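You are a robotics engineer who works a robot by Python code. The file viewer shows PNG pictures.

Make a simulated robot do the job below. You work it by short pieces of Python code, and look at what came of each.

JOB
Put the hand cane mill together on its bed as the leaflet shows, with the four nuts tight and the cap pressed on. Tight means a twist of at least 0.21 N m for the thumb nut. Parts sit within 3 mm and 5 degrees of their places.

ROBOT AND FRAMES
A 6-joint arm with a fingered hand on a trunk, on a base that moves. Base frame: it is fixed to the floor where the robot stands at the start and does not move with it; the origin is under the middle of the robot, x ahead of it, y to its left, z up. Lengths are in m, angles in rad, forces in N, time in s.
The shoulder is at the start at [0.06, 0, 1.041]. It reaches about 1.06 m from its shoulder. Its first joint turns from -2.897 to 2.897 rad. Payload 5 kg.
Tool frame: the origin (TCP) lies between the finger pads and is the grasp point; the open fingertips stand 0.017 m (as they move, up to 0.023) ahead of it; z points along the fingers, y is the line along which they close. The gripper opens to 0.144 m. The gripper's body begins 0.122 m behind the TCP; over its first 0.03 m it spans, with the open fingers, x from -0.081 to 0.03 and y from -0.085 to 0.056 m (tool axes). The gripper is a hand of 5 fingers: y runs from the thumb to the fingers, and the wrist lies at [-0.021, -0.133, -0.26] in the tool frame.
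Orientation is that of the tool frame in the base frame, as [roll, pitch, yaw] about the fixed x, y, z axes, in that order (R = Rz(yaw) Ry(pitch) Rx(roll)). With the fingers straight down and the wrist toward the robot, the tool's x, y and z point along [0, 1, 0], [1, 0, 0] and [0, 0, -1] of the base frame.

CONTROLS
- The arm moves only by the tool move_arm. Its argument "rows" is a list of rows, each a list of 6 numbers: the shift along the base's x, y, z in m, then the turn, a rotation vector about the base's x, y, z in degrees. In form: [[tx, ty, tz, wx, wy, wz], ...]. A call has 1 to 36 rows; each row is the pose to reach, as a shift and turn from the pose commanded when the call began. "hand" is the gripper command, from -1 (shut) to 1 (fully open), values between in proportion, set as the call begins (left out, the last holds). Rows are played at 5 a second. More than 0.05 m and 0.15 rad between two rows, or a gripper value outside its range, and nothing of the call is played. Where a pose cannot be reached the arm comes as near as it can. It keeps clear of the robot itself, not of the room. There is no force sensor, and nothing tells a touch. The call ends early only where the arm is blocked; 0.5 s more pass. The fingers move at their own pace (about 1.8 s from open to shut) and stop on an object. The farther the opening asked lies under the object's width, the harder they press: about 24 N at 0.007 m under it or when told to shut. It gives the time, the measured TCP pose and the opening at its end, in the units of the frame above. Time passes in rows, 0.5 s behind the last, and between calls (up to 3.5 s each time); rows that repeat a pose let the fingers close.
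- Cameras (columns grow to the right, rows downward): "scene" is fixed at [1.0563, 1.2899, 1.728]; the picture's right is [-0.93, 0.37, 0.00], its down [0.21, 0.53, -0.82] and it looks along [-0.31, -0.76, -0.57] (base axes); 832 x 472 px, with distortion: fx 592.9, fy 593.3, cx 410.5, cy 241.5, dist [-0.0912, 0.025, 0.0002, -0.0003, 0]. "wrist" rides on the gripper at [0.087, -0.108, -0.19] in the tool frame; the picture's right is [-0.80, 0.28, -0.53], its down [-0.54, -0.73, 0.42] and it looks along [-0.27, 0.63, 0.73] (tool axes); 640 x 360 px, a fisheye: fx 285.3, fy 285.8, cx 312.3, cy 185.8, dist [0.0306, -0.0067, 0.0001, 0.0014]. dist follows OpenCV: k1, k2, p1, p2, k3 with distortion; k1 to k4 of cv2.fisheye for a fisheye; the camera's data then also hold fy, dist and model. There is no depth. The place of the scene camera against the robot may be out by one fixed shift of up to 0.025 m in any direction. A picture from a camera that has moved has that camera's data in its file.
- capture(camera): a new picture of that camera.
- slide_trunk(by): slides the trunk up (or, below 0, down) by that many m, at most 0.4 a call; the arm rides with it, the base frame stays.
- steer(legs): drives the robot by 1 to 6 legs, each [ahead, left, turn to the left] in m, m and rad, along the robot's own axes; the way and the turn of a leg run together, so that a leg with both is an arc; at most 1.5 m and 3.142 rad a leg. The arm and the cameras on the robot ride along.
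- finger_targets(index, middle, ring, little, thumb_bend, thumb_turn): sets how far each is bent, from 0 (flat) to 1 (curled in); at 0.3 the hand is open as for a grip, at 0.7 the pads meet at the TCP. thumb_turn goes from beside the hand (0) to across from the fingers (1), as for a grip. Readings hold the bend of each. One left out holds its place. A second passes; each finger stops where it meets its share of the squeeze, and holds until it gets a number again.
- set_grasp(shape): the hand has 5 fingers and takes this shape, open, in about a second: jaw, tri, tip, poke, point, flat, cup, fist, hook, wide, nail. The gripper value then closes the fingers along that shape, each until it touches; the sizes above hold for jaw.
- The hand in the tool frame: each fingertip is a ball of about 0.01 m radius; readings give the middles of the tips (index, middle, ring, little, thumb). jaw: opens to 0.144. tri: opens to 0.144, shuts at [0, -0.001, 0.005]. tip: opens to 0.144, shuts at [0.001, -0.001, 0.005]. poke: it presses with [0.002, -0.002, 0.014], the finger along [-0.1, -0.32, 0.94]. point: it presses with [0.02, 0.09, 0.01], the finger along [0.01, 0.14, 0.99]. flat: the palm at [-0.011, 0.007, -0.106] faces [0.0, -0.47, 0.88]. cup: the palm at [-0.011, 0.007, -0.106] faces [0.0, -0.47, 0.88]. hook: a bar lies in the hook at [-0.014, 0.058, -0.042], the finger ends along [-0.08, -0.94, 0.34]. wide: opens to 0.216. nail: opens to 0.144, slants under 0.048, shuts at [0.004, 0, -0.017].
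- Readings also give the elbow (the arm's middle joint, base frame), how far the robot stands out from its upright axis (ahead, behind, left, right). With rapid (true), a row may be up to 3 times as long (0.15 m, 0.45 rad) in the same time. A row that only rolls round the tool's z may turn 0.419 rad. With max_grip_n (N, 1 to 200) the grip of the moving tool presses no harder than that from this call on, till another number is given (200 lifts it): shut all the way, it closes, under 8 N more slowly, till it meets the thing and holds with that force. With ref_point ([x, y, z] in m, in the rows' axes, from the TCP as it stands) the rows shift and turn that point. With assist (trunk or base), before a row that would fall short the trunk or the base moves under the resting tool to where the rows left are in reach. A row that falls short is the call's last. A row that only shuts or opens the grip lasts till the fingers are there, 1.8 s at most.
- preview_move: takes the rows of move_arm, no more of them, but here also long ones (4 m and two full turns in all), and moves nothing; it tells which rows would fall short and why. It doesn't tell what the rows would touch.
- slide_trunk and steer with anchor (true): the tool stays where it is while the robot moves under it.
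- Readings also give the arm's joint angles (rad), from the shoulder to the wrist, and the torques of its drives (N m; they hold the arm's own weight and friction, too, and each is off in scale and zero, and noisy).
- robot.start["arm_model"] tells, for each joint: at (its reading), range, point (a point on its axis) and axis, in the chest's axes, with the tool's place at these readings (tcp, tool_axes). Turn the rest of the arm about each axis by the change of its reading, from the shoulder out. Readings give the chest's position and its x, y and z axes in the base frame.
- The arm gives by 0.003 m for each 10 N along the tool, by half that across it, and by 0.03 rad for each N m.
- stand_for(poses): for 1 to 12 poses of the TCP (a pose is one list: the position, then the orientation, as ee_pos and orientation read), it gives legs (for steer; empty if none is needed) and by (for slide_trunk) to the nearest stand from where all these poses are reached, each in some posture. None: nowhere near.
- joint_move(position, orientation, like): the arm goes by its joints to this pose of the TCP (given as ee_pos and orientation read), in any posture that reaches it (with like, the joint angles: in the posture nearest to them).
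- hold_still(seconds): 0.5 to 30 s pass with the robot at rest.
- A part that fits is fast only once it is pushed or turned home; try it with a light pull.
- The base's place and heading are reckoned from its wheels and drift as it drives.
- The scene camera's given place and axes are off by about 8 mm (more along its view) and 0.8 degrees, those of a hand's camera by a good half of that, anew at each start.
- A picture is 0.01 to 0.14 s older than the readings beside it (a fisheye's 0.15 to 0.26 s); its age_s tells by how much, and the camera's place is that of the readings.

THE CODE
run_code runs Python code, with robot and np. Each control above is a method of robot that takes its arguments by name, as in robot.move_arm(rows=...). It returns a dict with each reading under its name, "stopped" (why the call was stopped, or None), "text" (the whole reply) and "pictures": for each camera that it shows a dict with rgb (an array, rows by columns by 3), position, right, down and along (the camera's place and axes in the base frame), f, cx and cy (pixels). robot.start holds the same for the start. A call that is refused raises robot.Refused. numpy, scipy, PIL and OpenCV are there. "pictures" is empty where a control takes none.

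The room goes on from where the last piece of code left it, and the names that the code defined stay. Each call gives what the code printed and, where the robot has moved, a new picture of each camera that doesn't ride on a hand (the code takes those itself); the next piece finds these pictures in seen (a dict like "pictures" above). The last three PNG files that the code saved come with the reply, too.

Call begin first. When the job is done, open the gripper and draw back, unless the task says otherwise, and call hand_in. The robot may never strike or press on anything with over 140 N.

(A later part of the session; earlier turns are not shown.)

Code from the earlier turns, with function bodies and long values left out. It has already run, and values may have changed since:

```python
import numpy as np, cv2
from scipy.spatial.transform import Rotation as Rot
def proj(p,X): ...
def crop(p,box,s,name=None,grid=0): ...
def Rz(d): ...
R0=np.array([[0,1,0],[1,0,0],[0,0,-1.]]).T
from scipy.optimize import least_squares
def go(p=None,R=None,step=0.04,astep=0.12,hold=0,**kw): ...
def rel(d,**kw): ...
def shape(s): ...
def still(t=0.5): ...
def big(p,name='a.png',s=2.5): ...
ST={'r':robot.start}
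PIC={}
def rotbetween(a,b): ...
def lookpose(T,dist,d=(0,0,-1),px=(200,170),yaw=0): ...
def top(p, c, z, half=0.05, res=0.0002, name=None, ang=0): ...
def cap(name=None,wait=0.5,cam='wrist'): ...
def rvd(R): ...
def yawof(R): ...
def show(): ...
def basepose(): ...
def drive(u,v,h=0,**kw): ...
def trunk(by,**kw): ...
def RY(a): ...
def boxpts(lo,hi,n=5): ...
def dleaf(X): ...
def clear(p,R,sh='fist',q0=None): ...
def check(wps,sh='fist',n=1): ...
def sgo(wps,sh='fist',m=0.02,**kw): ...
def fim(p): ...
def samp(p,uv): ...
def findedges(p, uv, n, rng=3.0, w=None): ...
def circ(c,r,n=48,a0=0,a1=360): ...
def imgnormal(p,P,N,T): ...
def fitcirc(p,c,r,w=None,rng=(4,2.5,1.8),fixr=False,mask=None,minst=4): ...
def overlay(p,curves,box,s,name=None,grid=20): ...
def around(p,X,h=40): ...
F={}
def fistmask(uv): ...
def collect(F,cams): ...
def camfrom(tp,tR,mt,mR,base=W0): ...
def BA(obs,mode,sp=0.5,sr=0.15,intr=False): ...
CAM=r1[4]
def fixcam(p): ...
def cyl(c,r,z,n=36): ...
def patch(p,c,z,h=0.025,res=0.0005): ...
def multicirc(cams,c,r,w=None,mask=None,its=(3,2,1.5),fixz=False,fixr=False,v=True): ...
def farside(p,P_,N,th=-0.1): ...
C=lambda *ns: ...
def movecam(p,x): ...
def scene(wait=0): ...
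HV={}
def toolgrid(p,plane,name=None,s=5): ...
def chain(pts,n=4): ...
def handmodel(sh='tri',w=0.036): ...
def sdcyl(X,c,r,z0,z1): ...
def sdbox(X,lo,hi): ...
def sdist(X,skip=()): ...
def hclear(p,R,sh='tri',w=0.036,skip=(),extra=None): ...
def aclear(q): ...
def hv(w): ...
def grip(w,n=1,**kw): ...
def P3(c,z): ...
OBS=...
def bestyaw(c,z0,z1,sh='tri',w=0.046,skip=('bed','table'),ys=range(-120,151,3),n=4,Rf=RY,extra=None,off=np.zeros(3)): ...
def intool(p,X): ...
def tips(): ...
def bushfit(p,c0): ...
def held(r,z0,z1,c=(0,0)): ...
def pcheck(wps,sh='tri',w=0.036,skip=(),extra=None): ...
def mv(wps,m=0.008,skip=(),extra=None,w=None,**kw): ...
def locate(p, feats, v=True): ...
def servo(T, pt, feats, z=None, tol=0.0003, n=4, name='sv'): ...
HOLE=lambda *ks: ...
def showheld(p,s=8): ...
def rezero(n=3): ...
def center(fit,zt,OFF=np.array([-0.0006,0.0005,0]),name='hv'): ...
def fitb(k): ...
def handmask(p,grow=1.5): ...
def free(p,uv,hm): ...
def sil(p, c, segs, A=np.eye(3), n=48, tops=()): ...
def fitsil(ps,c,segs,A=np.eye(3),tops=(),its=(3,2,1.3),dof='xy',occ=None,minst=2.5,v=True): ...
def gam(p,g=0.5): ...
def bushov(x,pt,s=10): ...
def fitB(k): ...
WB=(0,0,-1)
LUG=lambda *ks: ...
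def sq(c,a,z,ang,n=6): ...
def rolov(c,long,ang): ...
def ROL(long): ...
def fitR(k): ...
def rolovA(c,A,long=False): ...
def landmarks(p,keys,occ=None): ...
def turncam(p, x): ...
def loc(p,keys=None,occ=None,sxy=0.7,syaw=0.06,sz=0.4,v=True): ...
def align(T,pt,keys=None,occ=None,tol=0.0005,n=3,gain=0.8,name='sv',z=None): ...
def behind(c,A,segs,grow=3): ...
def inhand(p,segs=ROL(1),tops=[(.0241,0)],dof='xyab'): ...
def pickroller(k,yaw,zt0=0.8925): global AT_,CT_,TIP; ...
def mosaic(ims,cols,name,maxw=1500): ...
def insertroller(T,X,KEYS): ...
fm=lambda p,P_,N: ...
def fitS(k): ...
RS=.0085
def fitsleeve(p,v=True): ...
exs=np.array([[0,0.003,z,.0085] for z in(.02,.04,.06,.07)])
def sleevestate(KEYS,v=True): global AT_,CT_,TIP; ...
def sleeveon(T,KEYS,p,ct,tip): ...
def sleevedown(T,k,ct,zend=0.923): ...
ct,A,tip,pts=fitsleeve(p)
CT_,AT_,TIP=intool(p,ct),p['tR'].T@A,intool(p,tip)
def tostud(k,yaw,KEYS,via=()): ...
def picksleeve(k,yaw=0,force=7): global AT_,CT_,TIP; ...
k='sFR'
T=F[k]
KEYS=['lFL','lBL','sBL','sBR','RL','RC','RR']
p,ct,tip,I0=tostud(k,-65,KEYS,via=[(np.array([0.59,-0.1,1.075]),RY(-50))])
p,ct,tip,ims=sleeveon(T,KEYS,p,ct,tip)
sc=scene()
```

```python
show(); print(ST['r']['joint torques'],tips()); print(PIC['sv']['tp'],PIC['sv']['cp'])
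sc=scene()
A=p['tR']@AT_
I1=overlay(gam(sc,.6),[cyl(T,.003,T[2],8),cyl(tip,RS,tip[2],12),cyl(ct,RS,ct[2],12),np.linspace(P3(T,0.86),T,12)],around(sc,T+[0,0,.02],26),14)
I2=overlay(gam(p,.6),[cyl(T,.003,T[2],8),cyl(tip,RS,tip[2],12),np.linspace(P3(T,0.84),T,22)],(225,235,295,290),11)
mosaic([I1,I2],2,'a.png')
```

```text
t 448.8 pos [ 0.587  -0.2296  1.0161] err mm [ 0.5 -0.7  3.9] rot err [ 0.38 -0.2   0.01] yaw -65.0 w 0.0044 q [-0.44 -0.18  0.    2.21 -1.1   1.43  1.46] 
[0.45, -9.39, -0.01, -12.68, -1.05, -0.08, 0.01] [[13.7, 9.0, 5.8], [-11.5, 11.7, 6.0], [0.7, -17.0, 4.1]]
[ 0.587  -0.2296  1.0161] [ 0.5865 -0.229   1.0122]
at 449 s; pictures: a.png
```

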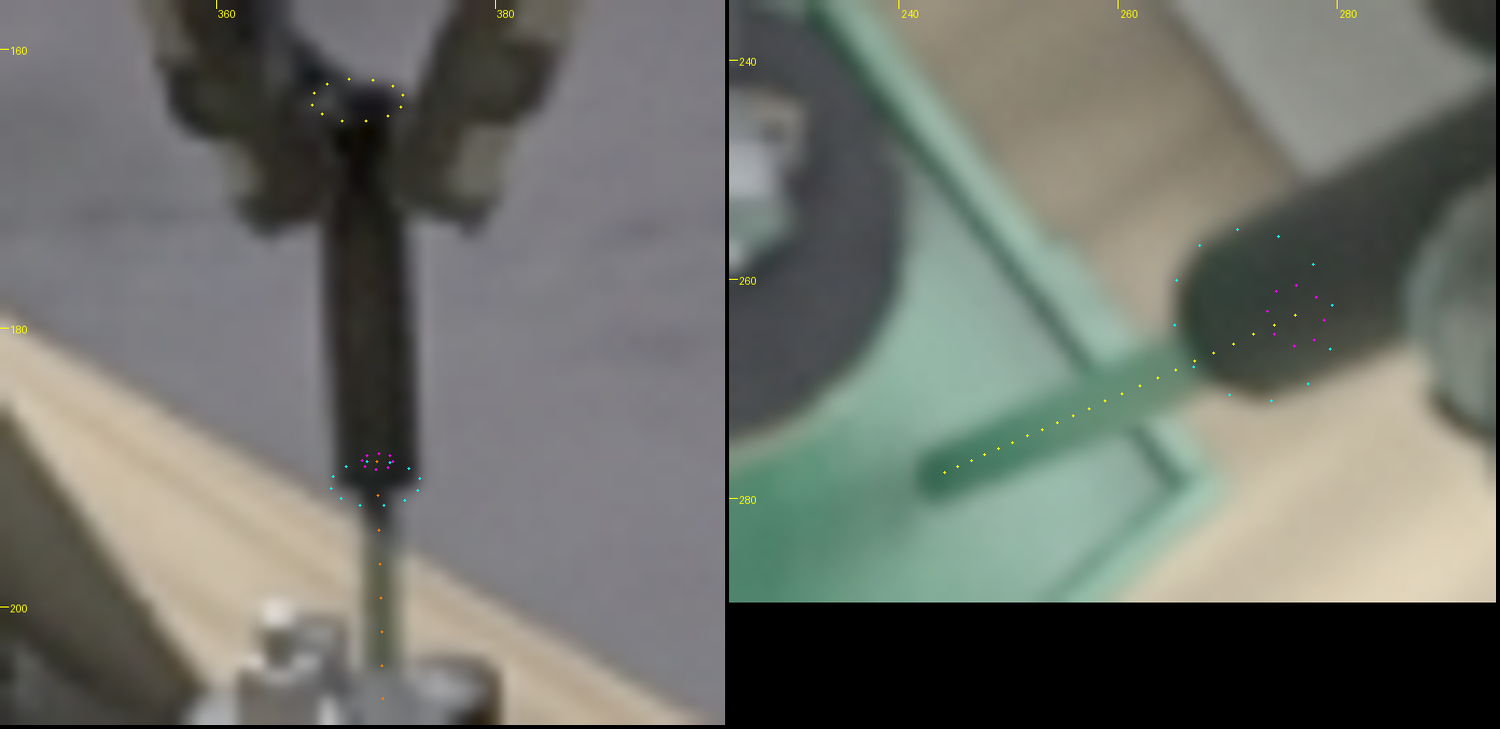

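```python
rel([0,0,0.014],step=0.005); show(); print(ST['r']['joint torques'])
p,ct,tip,pts=sleevestate(KEYS); sc=scene()
# sleeve length from the survey: top 0.8815, foot seen in slanted views
for L in (0.076,0.078,0.080):
    print(L,end=''); fitsil([CAM['r1'],CAM['r2'],CAM['r5']],F['sl2'],[(RS,-L,0)])
ims=[overlay(gam(CAM[n],.6),[cyl(F['sl2'],RS,z,24) for z in (0.8815,0.8015,0.8055)],around(CAM[n],P3(F['sl2'],0.83),26),10) for n in ('r1','r2')]
ims.append(overlay(gam(sc,.6),[cyl(T,.003,T[2],8),cyl(tip,RS,tip[2],12),cyl(ct,RS,ct[2],12)],around(sc,T+[0,0,.04],22),12))
mosaic(ims,3,'a.png')
```

```text
t 449.9 pos [ 0.5857 -0.2295  1.0269] err mm [-0.7 -0.6  0.7] rot err [0.37 0.11 0.01] yaw -65.0 w 0.0043 q [-0.44 -0.19  0.    2.2  -1.11  1.46  1.42] 
[0.35, -11.41, -0.03, -16.64, -2.03, -0.47, 0.14]
  loc [ 0.09  0.24  0.23  0.01 -0.01 -0.01] {'lBL': 0.08, 'sBL': 0.19, 'sBR': 0.13, 'RL': 0.24, 'RC': 0.1, 'RR': 0.12}
  top [-1.3  1.3 -3.1] tip [ 0.8 -1.4 76.9] tilt [ 2.7 -0.5] dr 0.05 res 0.08 n 58 bore 4.6 0.94
0.076  fit [0.5831 0.2114 0.8815] tilt [0. 0.] res 0.23 n 232
0.078  fit [0.5831 0.2113 0.8815] tilt [ 0. -0.] res 0.20 n 241
0.08  fit [0.5832 0.2113 0.8815] tilt [ 0. -0.] res 0.23 n 240
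at 450 s; pictures: scene, a.png
```

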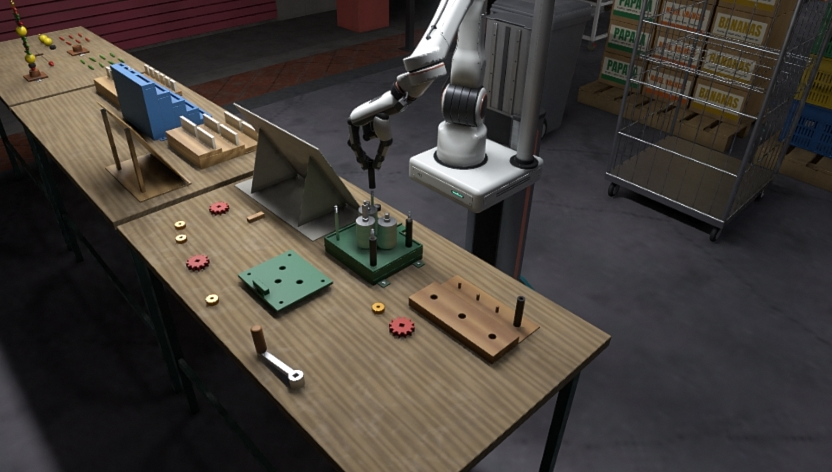

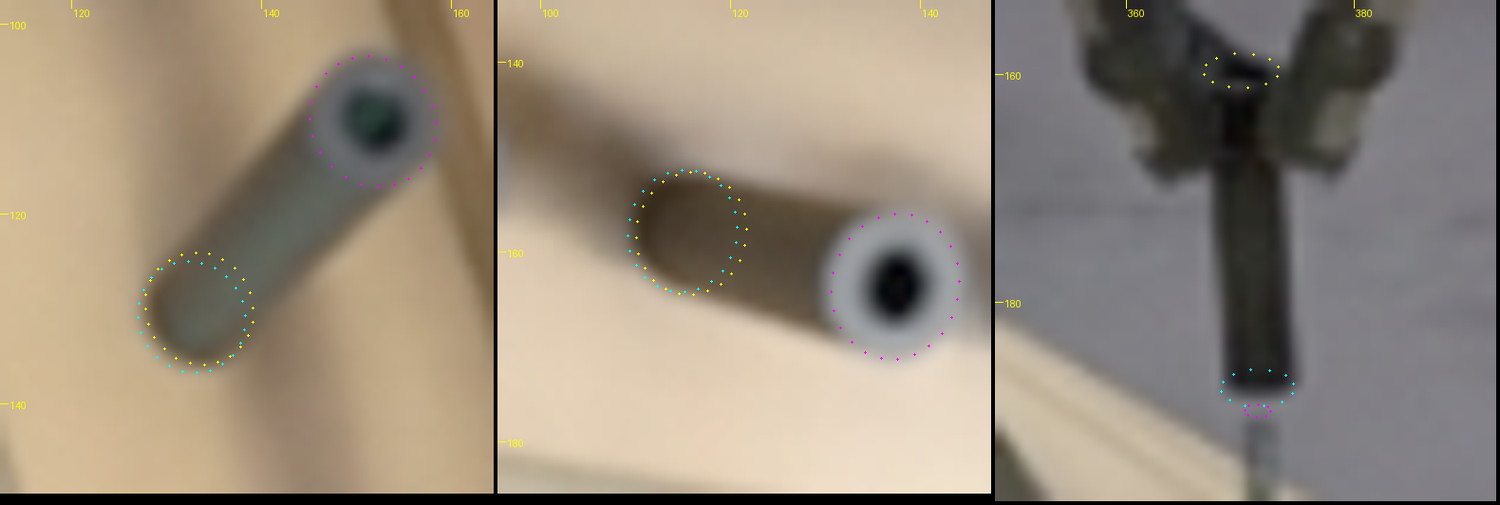

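```python
LS=0.078; SLV=[(RS,-LS,0)]
def fitsleeve(p,v=True):
    c0=p['tp']+p['tR']@CT_; A=p['tR']@AT_
    ct,r,res,fr=fitcirc(p,c0,.0044,(1,1,1),rng=(3.5,2.5,1.8,1.4),minst=2,fixr=True)
    tip=c0+A@[0,0,-LS]
    for i in range(3):
        z=ct-tip; z/=np.linalg.norm(z); A=rotbetween(np.array([0,0,1.]),z)
        P_,N,T_=sil(p,ct,SLV,A,n=90); uv,n=imgnormal(p,P_@A.T+ct,N@A.T,T_@A.T); ok=free(p,uv,handmask(p))&(P_[:,2]<-.02)
        e,st=findedges(p,uv[ok],n[ok],2.5 if i==0 else 1.5,(1,1,1)); k=st>6; Pk,e,n=P_[ok][k],e[k],n[ok][k]
        f=lambda x:((proj(p,Pk@A.T+ct+np.outer(-Pk[:,2]/LS,[x[0]*1e-3,x[1]*1e-3,0])+x[2]*1e-3*N[ok][k]@A.T)-e)*n).sum(1)
        s=least_squares(lambda x:np.r_[f(x),x[2]*1.0],[0,0,0.],loss='cauchy',f_scale=.35); tip=tip+[s.x[0]*1e-3,s.x[1]*1e-3,0]
    z=ct-tip; A=rotbetween(np.array([0,0,1.]),z)
    if v: print('  top',(intool(p,ct)*1e3).round(1),'tip',(intool(p,tip)*1e3).round(1),'tilt',rvd(A)[:2].round(1),'dr %.2f res %.2f n %d bore %.2f'%(s.x[2],np.median(np.abs(s.fun)),len(s.fun),fr))
    return ct,A,tip,[Pk@A.T+ct,cyl(ct,r,ct[2],16)]
p,ct,tip,pts=sleevestate(KEYS); print((tip-T)*1e3)
p,ct,tip,ims=sleeveon(T,KEYS,p,ct,tip); show(); print(ST['r']['joint torques'])
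sc=scene(); mosaic(ims+[crop(gam(sc,.7),around(sc,T,27),9)],3,'a.png')
```

```text
loc [ 0.1   0.34  0.32  0.02 -0.02 -0.02] {'lBL': 0.13, 'sBL': 0.22, 'sBR': 0.13, 'RL': 0.23, 'RC': 0.07, 'RR': 0.21}
  top [-0.4  1.9 -3.1] tip [-3.5 -1.8 74.9] tilt [1.9 3.2] dr -0.19 res 0.16 n 56 bore 0.75
[-2.3114  0.8726  9.7491]
  loc [-0.87 -0.81  0.74  0.03 -0.01 -0.02] {'lBL': 0.16, 'sBL': 0.28, 'sBR': 0.14, 'RL': 0.26, 'RC': 0.04, 'RR': 0.24}
  top [-1.2  1.7 -3.1] tip [-1.1 -1.9 74.8] tilt [2.7 1. ] dr 0.05 res 0.08 n 58 bore 0.83
  off [-2.24 -1.27 -0.24]
  loc [-0.36 -0.09  0.57  0.02 -0.03 -0.03] {'lBL': 0.18, 'sBL': 0.22, 'sBR': 0.12, 'RL': 0.26, 'RC': 0.06, 'RR': 0.27}
  top [-1.3  1.7 -3.1] tip [-1.  -2.1 74.9] tilt [3.  0.9] dr 0.01 res 0.08 n 58 bore 1.00
  off [-0.61 -0.26 -0.46]
  loc [-0.67 -0.57  0.15  0.01 -0.01 -0.05] {'lBL': 0.14, 'sBL': 0.39, 'sBR': 0.14, 'RL': 0.2, 'RC': 0.02, 'RR': 0.25}
  top [-1.2  1.7 -3.1] tip [-1.1 -1.9 74.8] tilt [2.7 1. ] dr 0.05 res 0.05 n 58 bore 0.85
  tip-T [-0.5  0.1 -6.3] slip [ 0.1 -0.   0. ]
t 454.9 pos [ 0.5866 -0.2313  1.0107] err mm [-0.1 -0.3  1.2] rot err [ 0.36 -0.02  0.13] yaw -64.9 w 0.0077 q [-0.44 -0.18  0.    2.22 -1.1   1.41  1.46] 
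[0.32, -12.36, -0.07, -16.34, -1.96, -0.28, 0.14]
at 455 s; pictures: scene, a.png
```

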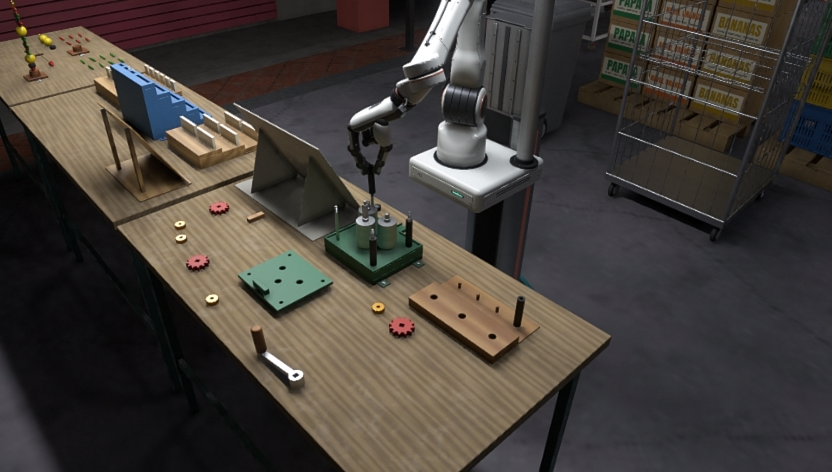

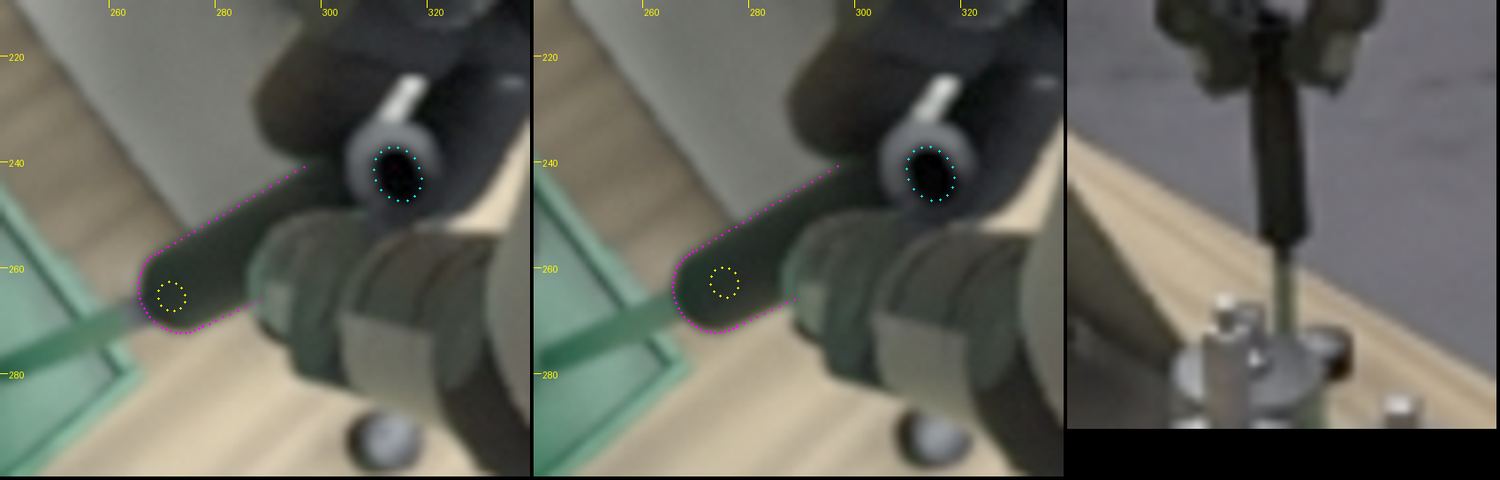

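```python
ims=sleevedown(T,k,ct,0.921)
ims.append(picksleeve('sl1'))
k='sBR'; T=F[k]; KEYS=['lBR','lFR','lBL','sBL','sFR','RL','RC','RR']
print(bestyaw(T,0.917,1.07,w=0.03,skip=('bed','table',k),ys=range(-150,-60,3)))
p,ct,tip,I0=tostud(k,-127,KEYS,via=[(np.array([0.66,-0.05,1.075]),RY(-70)),(np.array([0.71,-0.15,1.075]),RY(-127))])
mosaic(ims[1:]+[I0],3,'a.png')
```

```text
t 458.3 pos [ 0.5844 -0.2285  0.9172] err mm [-1.2 -1.1  1.1] rot err [0.16 0.01 0.07] yaw -64.9 w 0.0065 q [-0.45 -0.03  0.    2.34 -1.11  1.18  1.75] 
  loc [ 0.24 -0.01  0.95  0.02 -0.02 -0.02] {'lBL': 0.08, 'sBL': 0.38, 'sFR': 0.12, 'sBR': 0.34, 'RC': 0.13, 'RR': 0.16, 'RL': 0.22}
  part [0.5825 0.2711 0.8815] in tool [ 2.6 -0.8 32.5] move [ -3.4   2.6 -36. ]
  part [0.5827 0.2713 0.8815] in tool [-0.2  3.  -3.5] move [ 0.5 -0.2 -0. ]
[[12.8, 10.7, 5.5], [-13.2, 13.1, 5.2], [0.7, -16.8, 3.4]]
  top [-1.9  1.1 -3.5] tip [-0.6  2.2 74.5] tilt [ 1.1 -0.6] dr 0.04 res 0.08 n 57 bore 1.00
[((0.0183, 'leaf'), -129), ((0.0167, 'leaf'), -114), ((0.0128, 'leaf'), -75)]
  loc [ 0.14  0.35 -0.02  0.04 -0.02  0.03] {'lBR': 0.38, 'RC': 0.21}
  top [-1.3  1.6 -3.5] tip [-2.1  2.2 74.5] tilt [-0.   0.7] dr -0.06 res 0.08 n 56 bore 0.83
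  tip-T [-0.9 -0.  25.4]
at 483 s; pictures: scene, a.png
```

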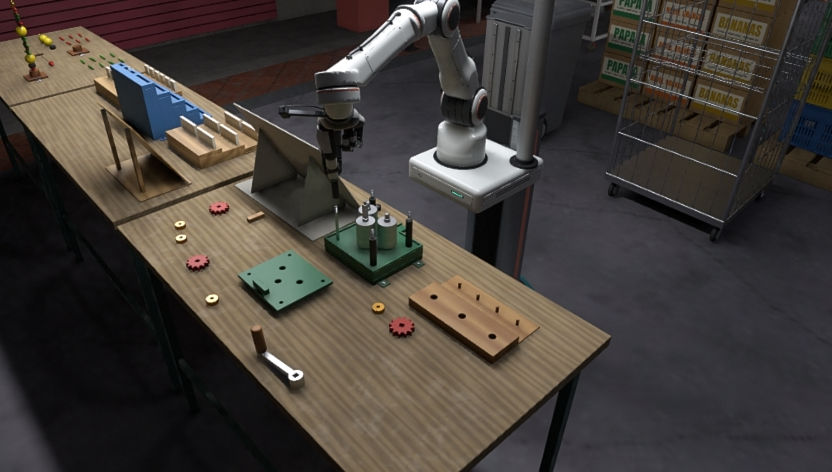

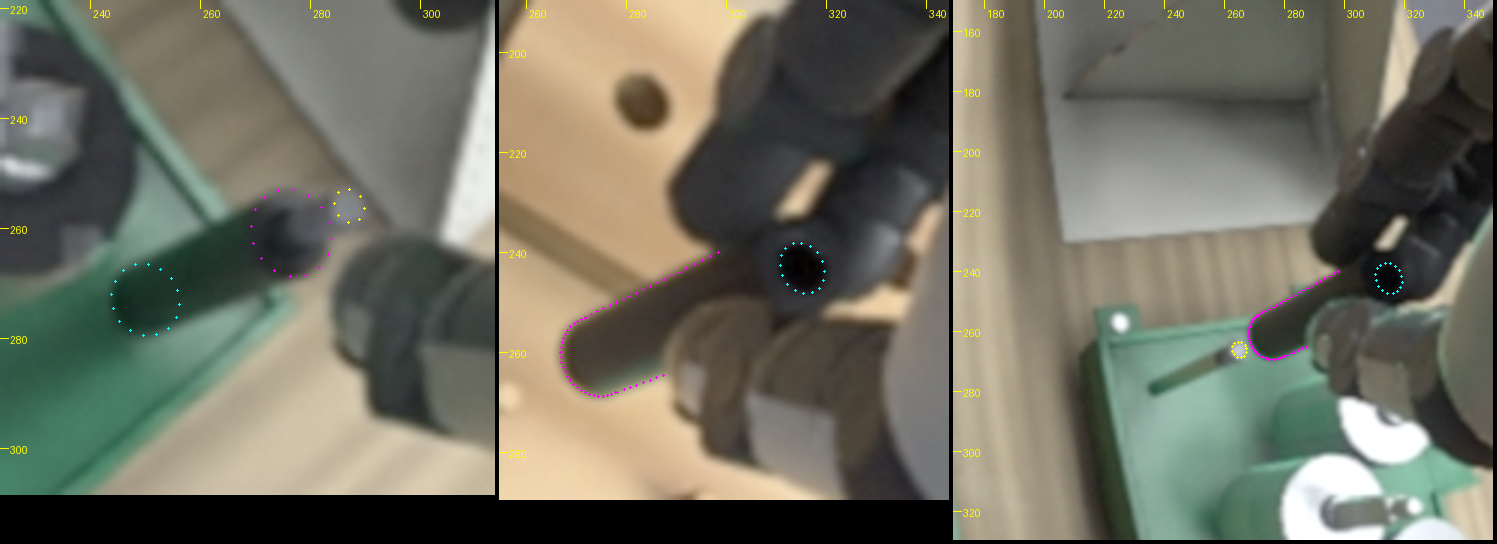

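```python
c_,r,res,fr=fitcirc(p,T,.003,WB,rng=(2,1.5,1.3)); print((c_-T)*1e3,r,res,fr)
T2=(T+c_)/2 if np.linalg.norm(c_-T)<0.0015 else T
p,ct,tip,ims=sleeveon(T2,KEYS,p,ct,tip); show(); print(ST['r']['joint torques'])
sc=scene(); mosaic(ims+[crop(gam(sc,.7),around(sc,T,27),9)],3,'a.png')
```

```text
[0.6757 0.3989 0.    ] 0.0025988166381381538 0.13240268071661856 0.8541666666666666
  loc [-0.41  0.37  0.03  0.04 -0.01  0.03] {'lBR': 0.42, 'RC': 0.26}
  top [-1.2  1.6 -3.5] tip [-0.2  1.3 74.5] tilt [-0.3 -0.7] dr -0.11 res 0.07 n 53 bore 0.77
  off [-1.41 -0.31 -0.59]
  loc [-0.42 -0.17  0.07  0.03 -0.01  0.04] {'lBR': 0.38, 'RC': 0.34}
  top [-1.1  1.7 -3.5] tip [-0.2  1.2 74.5] tilt [-0.2 -0.8] dr -0.12 res 0.10 n 56 bore 0.92
  off [-0.41 -0.48 -0.65]
  loc [-0.17  0.11  0.07  0.03 -0.02  0.03] {'lBR': 0.36, 'RC': 0.27}
  top [-1.   1.7 -3.5] tip [-0.4  1.5 74.5] tilt [-0.2 -0.4] dr -0.06 res 0.06 n 56 bore 1.00
  tip-T [-0.9 -0.5 -7.6] slip [ 0.2 -0.   0. ]
t 488.1 pos [ 0.705  -0.2308  1.0094] err mm [-0.6 -0.7 -0.3] rot err [-0.07  0.05  0.25] yaw -126.8 w 0.0098 q [-0.27  0.49  0.    1.4  -1.18  2.22  1.72] 
[0.4, -25.11, 0.03, -15.1, -1.35, 0.25, 0.1]
at 488 s; pictures: scene, a.png
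```

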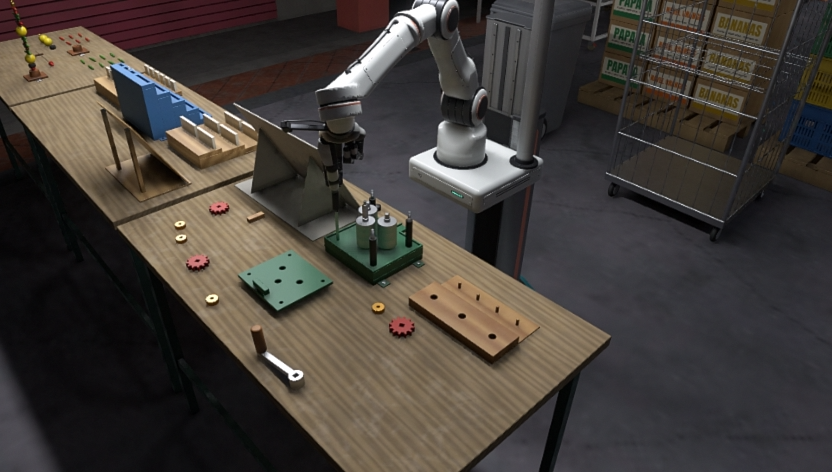

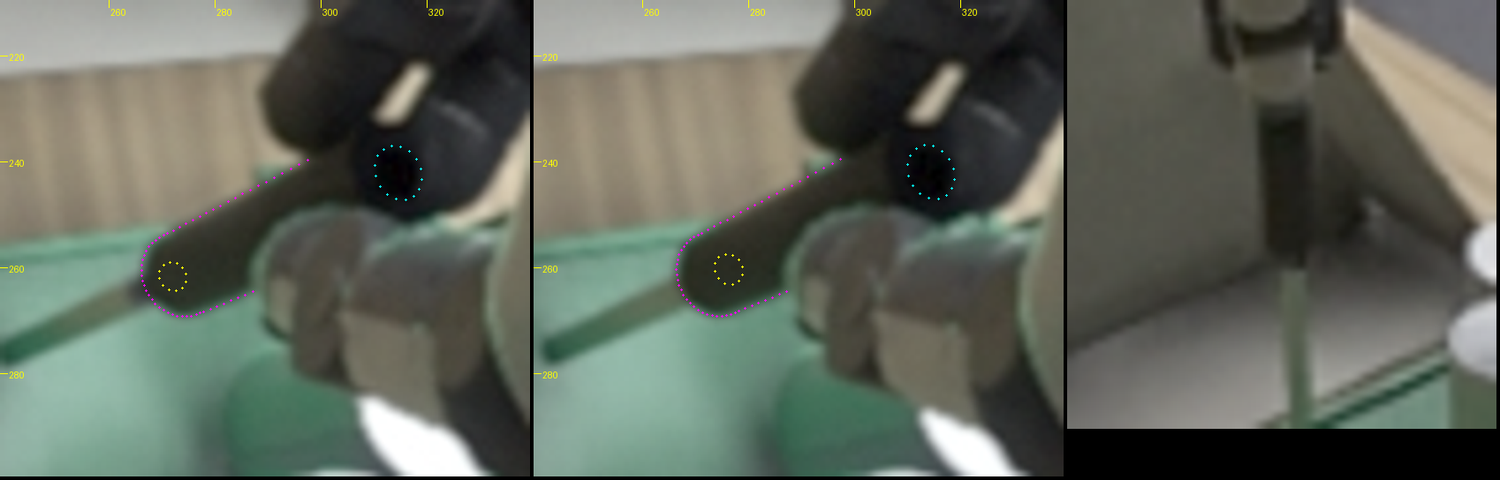

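```python
ims=sleevedown(T,k,ct,0.921)
mv([(P3(ST['p'],1.04),None),(np.array([0.72,-0.12,1.05]),RY(-60))])
PC_=(F['pFL']+F['pBL']+F['pFR']+F['pBR'])/4; print(PC_, np.degrees(np.arctan2(*(F['pBL']+F['pBR']-F['pFL']-F['pFR'])[[1,0]])))
p_,R_=lookpose(PC_+[0.01,0,-.01],0.36,(0.15,-1,-0.42),(200,190),-40); print(p_)
mv([(np.array([0.8,0.0,1.03]),RY(-30)),(p_+[0,0,.05],R_),(p_,R_)],m=0.02); CAM['p2']=fixcam(cap('p2'))
I=top(CAM['p0'],PC_,0.8213,0.1,0.00028)
mosaic([I,crop(gam(CAM['p2'],.6),(130,90,290,290),4,grid=20)],2,'a.png'); mosaic(ims,2,'b.png',800)
```

```text
t 491.4 pos [ 0.7064 -0.231   0.9176] err mm [-0.3 -0.9  0.1] rot err [-0.07  0.05  0.25] yaw -126.8 w 0.0107 q [-0.27  0.58  0.    1.49 -1.02  1.95  1.94] 
  loc [-0.46 -0.05  0.17  0.02 -0.05 -0.02] {'sFL': 0.13, 'lBR': 0.55, 'sBR': 0.75}
[ 0.884  -0.2108  0.8213] -0.5002330603254503
[ 0.7944 -0.1109  0.919 ]
at 503 s; pictures: scene, a.png, b.png
```

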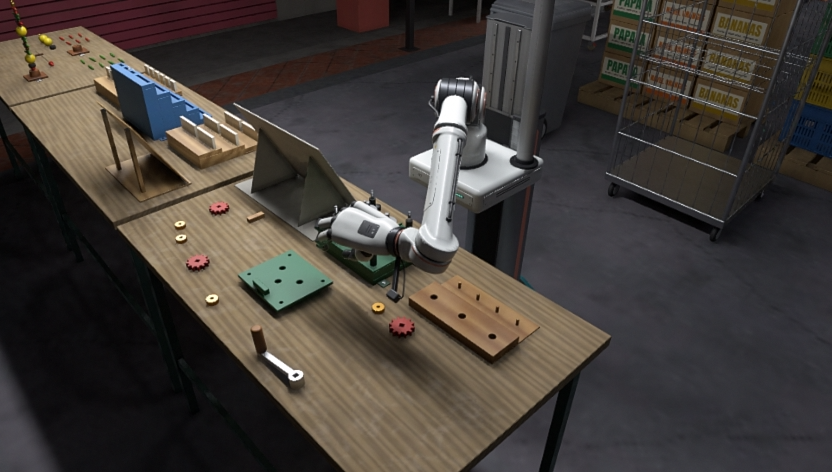

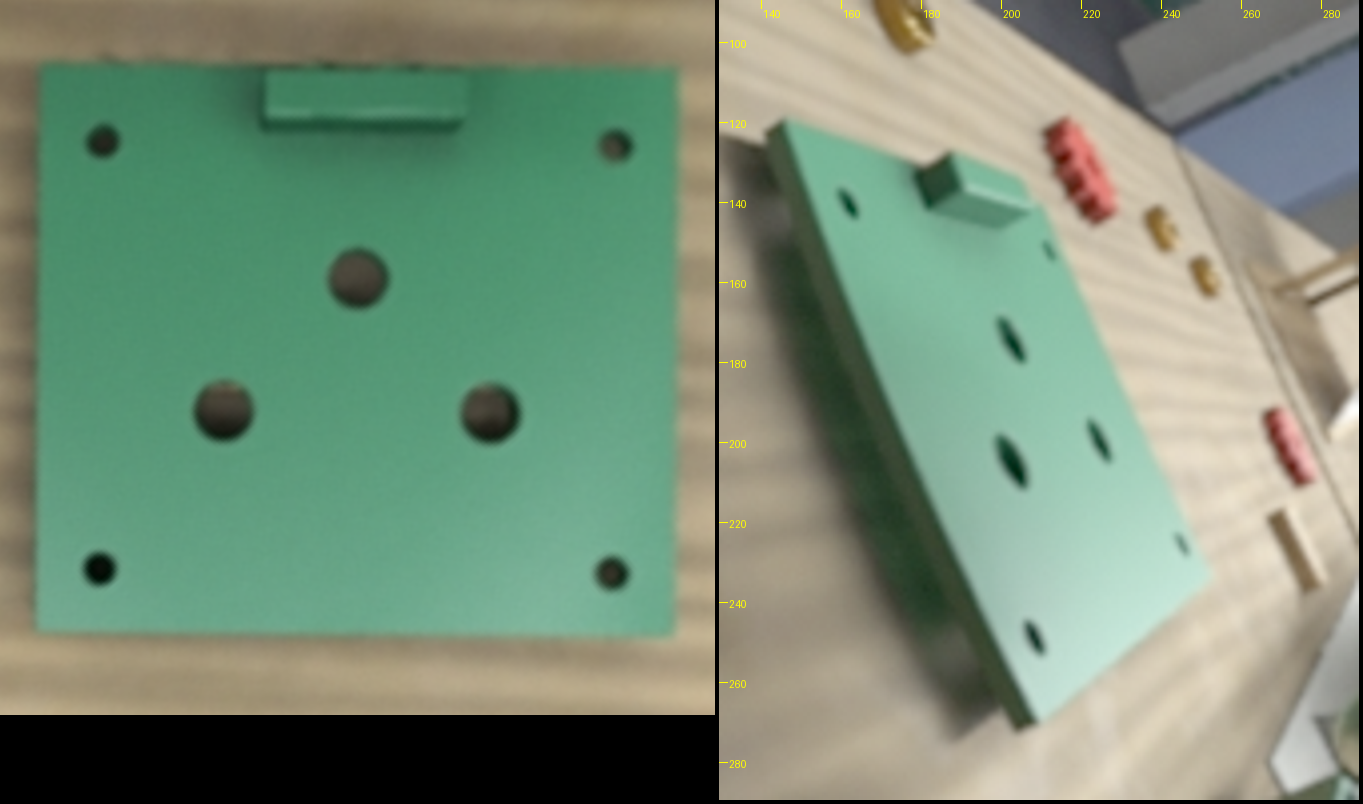

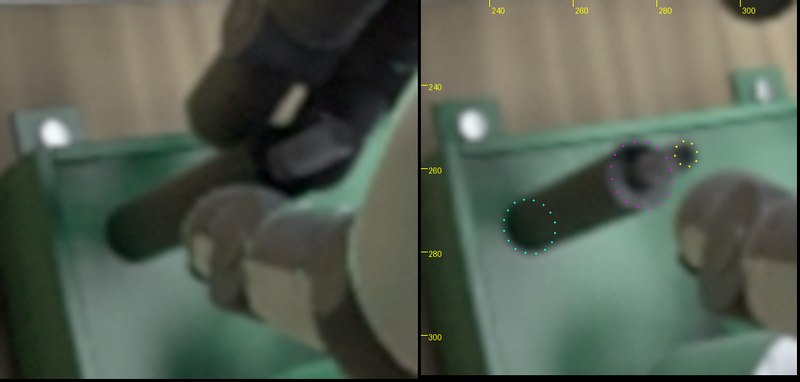

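```python
mv([(p_+[0,0.02,.12],R_),(np.array([0.8,0.05,1.06]),RY(0))],m=0.02)
r=shape('wide'); print(r['width'],r['bend'],(np.array(r['fingertips'])*1000).round(1).tolist())
for h in (0.8,0.65,0.5,0.4):
    r=go(hand=h,hold=3,max_grip_n=20); print(h,r['width'],r['bend'],(np.array(r['fingertips'])*1000).round(1).tolist())
r=go(hand=0.5,hold=3)
p=cap('wide1')
mv([(np.array([0.75,0.12,1.14]),None),HV['+x']],w=0.16); I1=toolgrid(scene(0.5),'y')
mv([(np.array([0.75,0.12,1.14]),RY(0))],w=0.16)
mosaic([I1,big(p,None,1.3)],2,'a.png')
```

```text
0.2122 [0.16, 0.18, 0.17, 0.09, 0.0, 1.0] [[8.4, 113.8, -22.7], [-15.1, 112.6, -20.3], [-40.6, 108.6, -22.1], [-65.7, 102.3, -43.7], [-2.3, -118.0, -20.8]]
0.8 0.1951 [0.21, 0.21, 0.18, 0.06, 0.0, 1.0] [[8.2, 106.3, -14.1], [-16.0, 106.2, -13.0], [-39.6, 108.2, -18.0], [-63.9, 103.3, -46.6], [0.1, -106.8, -12.7]]
0.65 0.1774 [0.24, 0.24, 0.22, 0.14, 0.0, 1.0] [[9.6, 98.7, -5.4], [-17.0, 99.8, -4.8], [-37.7, 99.8, -10.4], [-62.1, 97.5, -38.5], [-0.4, -100.1, -7.9]]
0.5 0.16 [0.27, 0.27, 0.26, 0.23, 0.15, 0.97] [[8.7, 91.0, -0.5], [-16.2, 91.6, 0.6], [-39.7, 91.8, -5.4], [-62.1, 88.0, -33.1], [1.1, -91.6, -1.9]]
0.4 0.1525 [0.3, 0.29, 0.28, 0.28, 0.37, 0.97] [[7.8, 84.8, 2.3], [-14.8, 85.5, 4.0], [-39.8, 87.2, -2.4], [-61.3, 82.8, -29.4], [0.1, -86.1, 0.7]]
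at 521 s; pictures: scene, a.png
```

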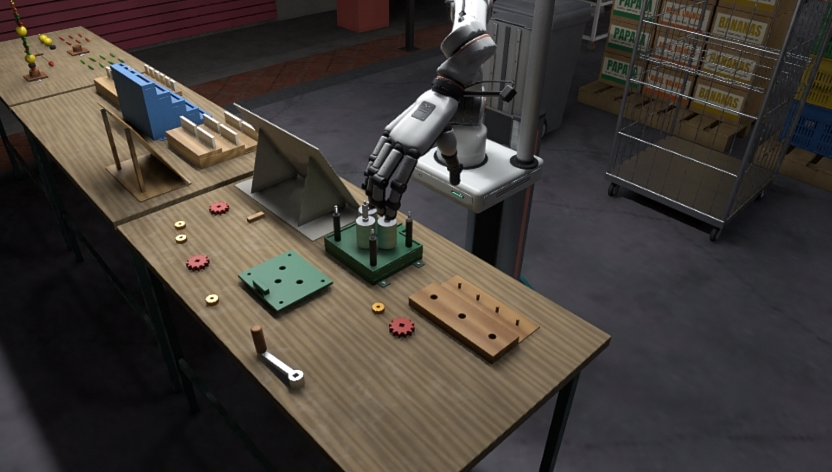

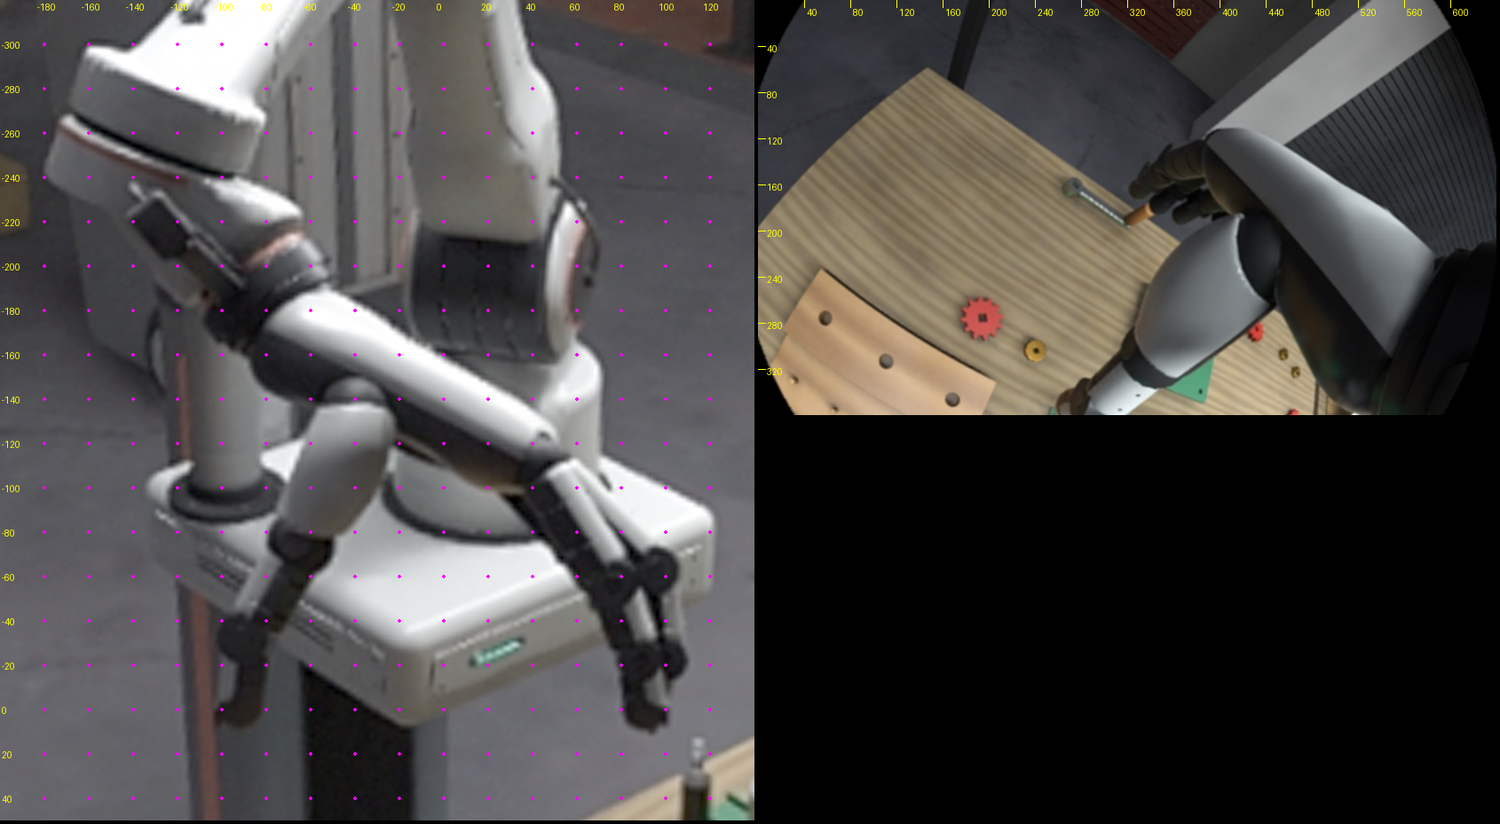

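```python
lib13=r'''
def seg(a,b,N,step=0.006):
    a,b=np.array(a,float),np.array(b,float); n=max(2,int(np.linalg.norm(b-a)/step)); t=(np.arange(n)+.5)/n
    return a+t[:,None]*(b-a),np.tile(np.array(N,float),(n,1)),np.tile((b-a)/np.linalg.norm(b-a),(n,1))
def ring(c,r,n=24):
    P_,N=circ(c,r,n); return P_,N,np.cross([0,0,1],N)
def cat(L): return [np.vstack([l[i] for l in L]) for i in range(3)]
def fitmodel(ps,gen,c,A,sig,its=(4,2.5,1.5,1.3),w=None,minst=4,occ=None,v=True,usemask=True):
    # sig: prior sd (mm x3, deg x3) about the start
    ps=ps if isinstance(ps,list) else [ps]; c0=np.array(c,float); A0=A.copy(); x=np.zeros(6); sig=np.array(sig,float)
    pose=lambda x:(c0+x[:3]*1e-3,Rot.from_rotvec(np.radians(x[3:])).as_matrix()@A0)
    for g in its:
        c,A=pose(x); E=[]
        for p in ps:
            P_,N,T_=gen(p,c,A); X=P_@A.T+c; uv,n=imgnormal(p,X,N@A.T,T_@A.T)
            ok=np.ones(len(uv),bool)
            if p['model']=='fisheye': ok=(free(p,uv,handmask(p)) if usemask else (uv[:,1]>4)&(uv[:,1]<355))&(np.hypot(uv[:,0]-312,uv[:,1]-186)<305)
            if occ: ok&=~occ(p,X,uv)
            if not ok.any(): continue
            e,st=findedges(p,uv[ok],n[ok],g,w); k=st>minst; E.append((p,P_[ok][k],e[k],n[ok][k]))
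        def f(x):
            c,A=pose(x); return np.concatenate([((proj(p,P_@A.T+c)-e)*n).sum(1)/0.5 for p,P_,e,n in E if len(e)]+[x/sig])
        s=least_squares(f,x,loss='cauchy',f_scale=0.9); x=s.x
    c,A=pose(x)
    if v: print('  fit',c,'rot',rvd(A).round(2),'res %.2f n %d'%(np.median(np.abs(s.fun[:-6]))*.5,len(s.fun)-6))
    return c,A,[P_@A.T+c for p,P_,e,n in E]
PH={'L':(-.0153,.03735,.0084),'R':(-.0153,-.03735,.0084),'C':(.0222,0,.0084),'FL':(-.0599,.0719,.0045),'BL':(.0599,.0719,.0045),'FR':(-.0599,-.0719,.0045),'BR':(.0599,-.0719,.0045)}
PE=dict(f=-.0778,b=.0818,l=.0898,r=-.0898)
def genplate(p,c,A,holes=tuple(PH),edges='fblr'):
    L=[ring([PH[k][0],PH[k][1],0],PH[k][2],24 if PH[k][2]>.006 else 14) for k in holes]
    f,b,l,r=PE['f'],PE['b'],PE['l'],PE['r']; cl=A.T@(p['position']-c)
    if 'f' in edges: L.append(seg([f,r,0],[f,l,0],[-1,0,0]))
    if 'b' in edges: L+=[seg([b,r,0],[b,-.05,0],[1,0,0]),seg([b,.036,0],[b,l,0],[1,0,0])]
    if 'l' in edges: L.append(seg([f,l,0],[b,l,0],[0,1,0]))
    if 'r' in edges: L.append(seg([f,r,0],[b,r,0],[0,-1,0]))
    return cat(L)
'''
exec(lib13); open('lib13.py','w').write(lib13)
c,A,pts=fitmodel([CAM[n] for n in('p0','b4','s1','s2')],lambda p,c,A:genplate(p,c,A,edges=''),PC_,Rz(-0.5),[3,3,3,1,1,1],usemask=True)
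for n in('p0',):
    for e in 'fblr':
        P_,N,T_=genplate(CAM[n],c,A,holes=(),edges=e); uv,nn=imgnormal(CAM[n],P_@A.T+c,N@A.T,T_@A.T); ee,st=findedges(CAM[n],uv,nn,2); print(e,np.median(((ee-uv)*nn).sum(1)).round(2))
PC_,PA_=c,A
trunk(-0.08,anchor=True); rezero()
go(hand=0.72,hold=2)
R=RY(-0.5); G=PC_+np.array([0.002,0.006,0])
print(pcheck([(P3(G,1.05),R),(P3(G,0.815),R)],'jaw',0.185,('plate','table')))
mv([(P3(G,1.06),R),(P3(G,0.87),R)],w=0.185,skip=('plate',)); show()
p=fixcam(cap('h20')); c,A,pts=fitmodel(p,genplate,PC_,PA_,[3,3,.5,.2,.2,1]); print(intool(p,c)*1e3)
overlay(p,pts,(60,100,400,360),3.5,'a.png');
```

```text
fit [ 0.884  -0.2109  0.8211] rot [-0.07 -0.03 -0.48] res 0.26 n 484
f -0.27
b 0.2
l -0.23
r -0.3
((0.035, 'bed'), 0.0, 0.038, 0.37, 1.66, array([-0.09,  0.52,  0.  ,  1.66, -0.27,  0.37,  0.15]))
t 528.4 pos [ 0.886  -0.2059  0.8712] err mm [ 0.  -1.   1.2] rot err [-0.   -0.15  0.08] yaw -0.4 w 0.1864 q [-0.08  0.45  0.    1.62 -0.26  0.49  0.06] 
  fit [ 0.8848 -0.2102  0.8211] rot [-0.05 -0.28 -0.42] res 0.17 n 164
[-4.4504 -1.3587 50.1167]
at 529 s; pictures: scene, a.png
```

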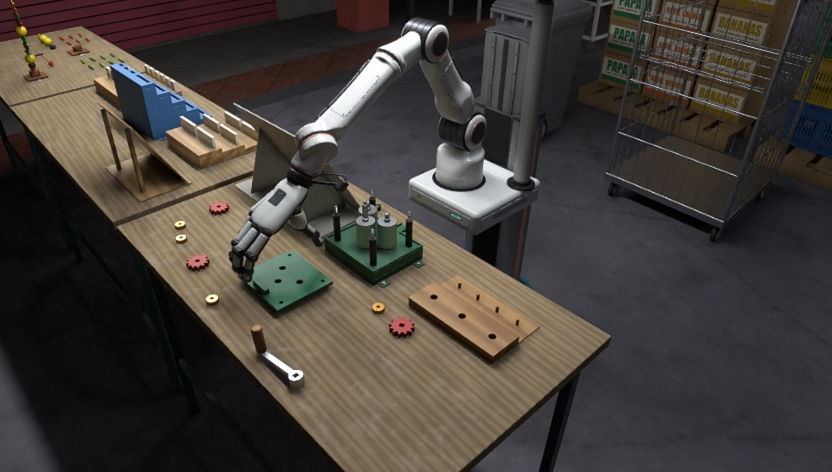

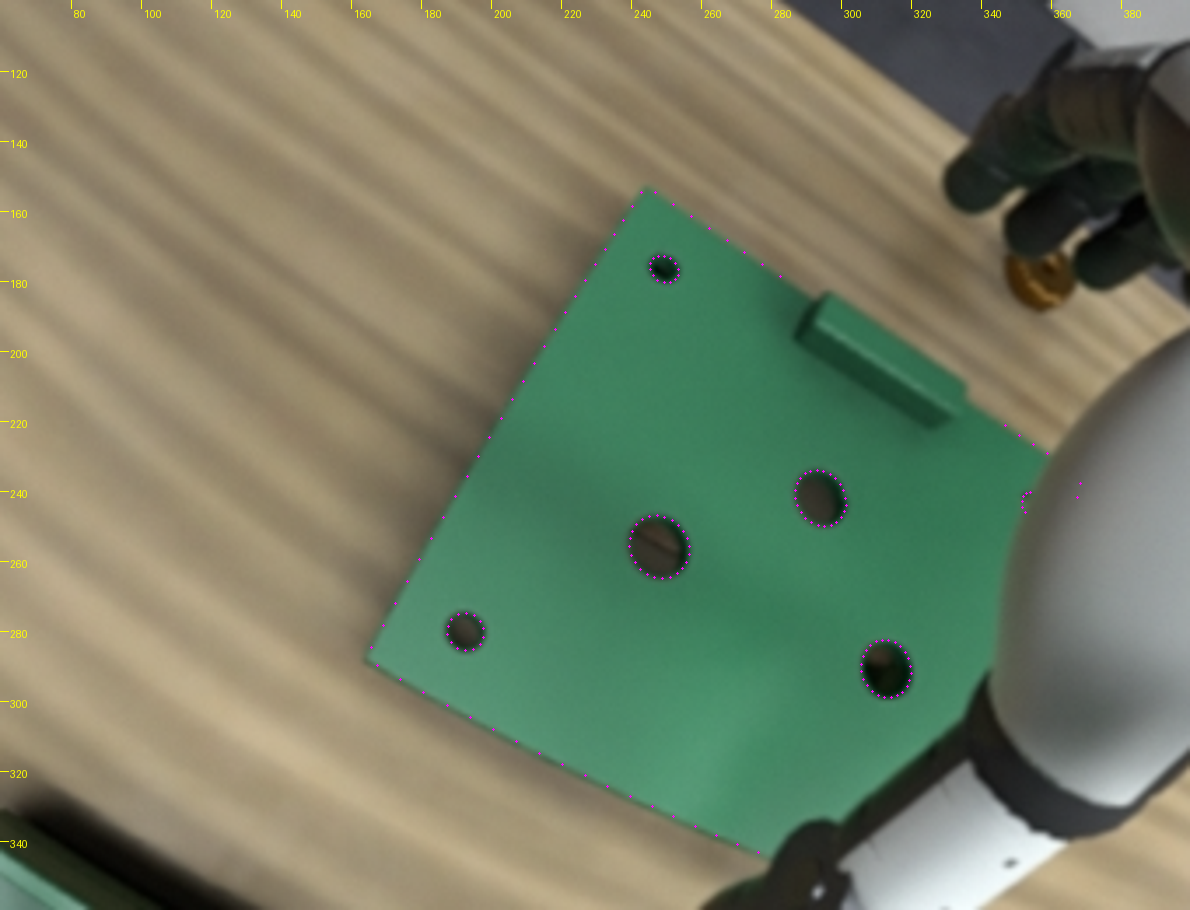

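```python
def tips5(): return (np.array(ST['r']['fingertips'])*1000).round(1).tolist()
go(P3(ST['p'],0.8155)+[0.0003,0,-0.0005],step=0.012); show()
go(hand=0.58,hold=2); print(tips5())
go(hand=0.36,hold=5,max_grip_n=30); still(0.5); show(); print(tips5(),ST['r']['joint torques'])
p=fixcam(cap('h21')); c,A,pts=fitmodel(p,genplate,PC_,PA_,[3,3,1,1,1,1]); print(intool(p,c)*1e3)
sc=scene()
mosaic([overlay(p,pts,(130,110,400,360),2.8),crop(gam(sc,.7),(220,215,350,320),6)],2,'a.png')
```

```text
t 530.2 pos [ 0.8854 -0.2061  0.8151] err mm [-0.9 -1.3  0.1] rot err [-0.06 -0.15  0.08] yaw -0.4 w 0.1864 q [-0.09  0.52  0.    1.66 -0.27  0.37  0.14] 
[[8.5, 95.3, -3.5], [-15.2, 94.5, -2.4], [-38.8, 96.2, -8.5], [-60.0, 88.9, -31.8], [0.5, -95.9, -4.6]]
t 534.1 pos [ 0.8861 -0.2068  0.8157] err mm [-0.3 -2.   0.7] rot err [-0.06  0.03  0.14] yaw -0.4 w 0.1549 q [-0.09  0.52  0.    1.66 -0.26  0.37  0.14] 
[[8.2, 89.4, 1.4], [-15.3, 87.7, 2.2], [-38.9, 88.1, -1.6], [-60.9, 80.3, -26.3], [0.6, -88.9, 0.1]] [0.12, -26.84, -0.16, -17.54, 0.13, -2.39, 0.18]
  fit [ 0.8843 -0.2111  0.8202] rot [ 0.06 -0.44 -0.41] res 0.17 n 129
[-4.5618 -1.5231 -4.3043]
at 535 s; pictures: scene, a.png
```

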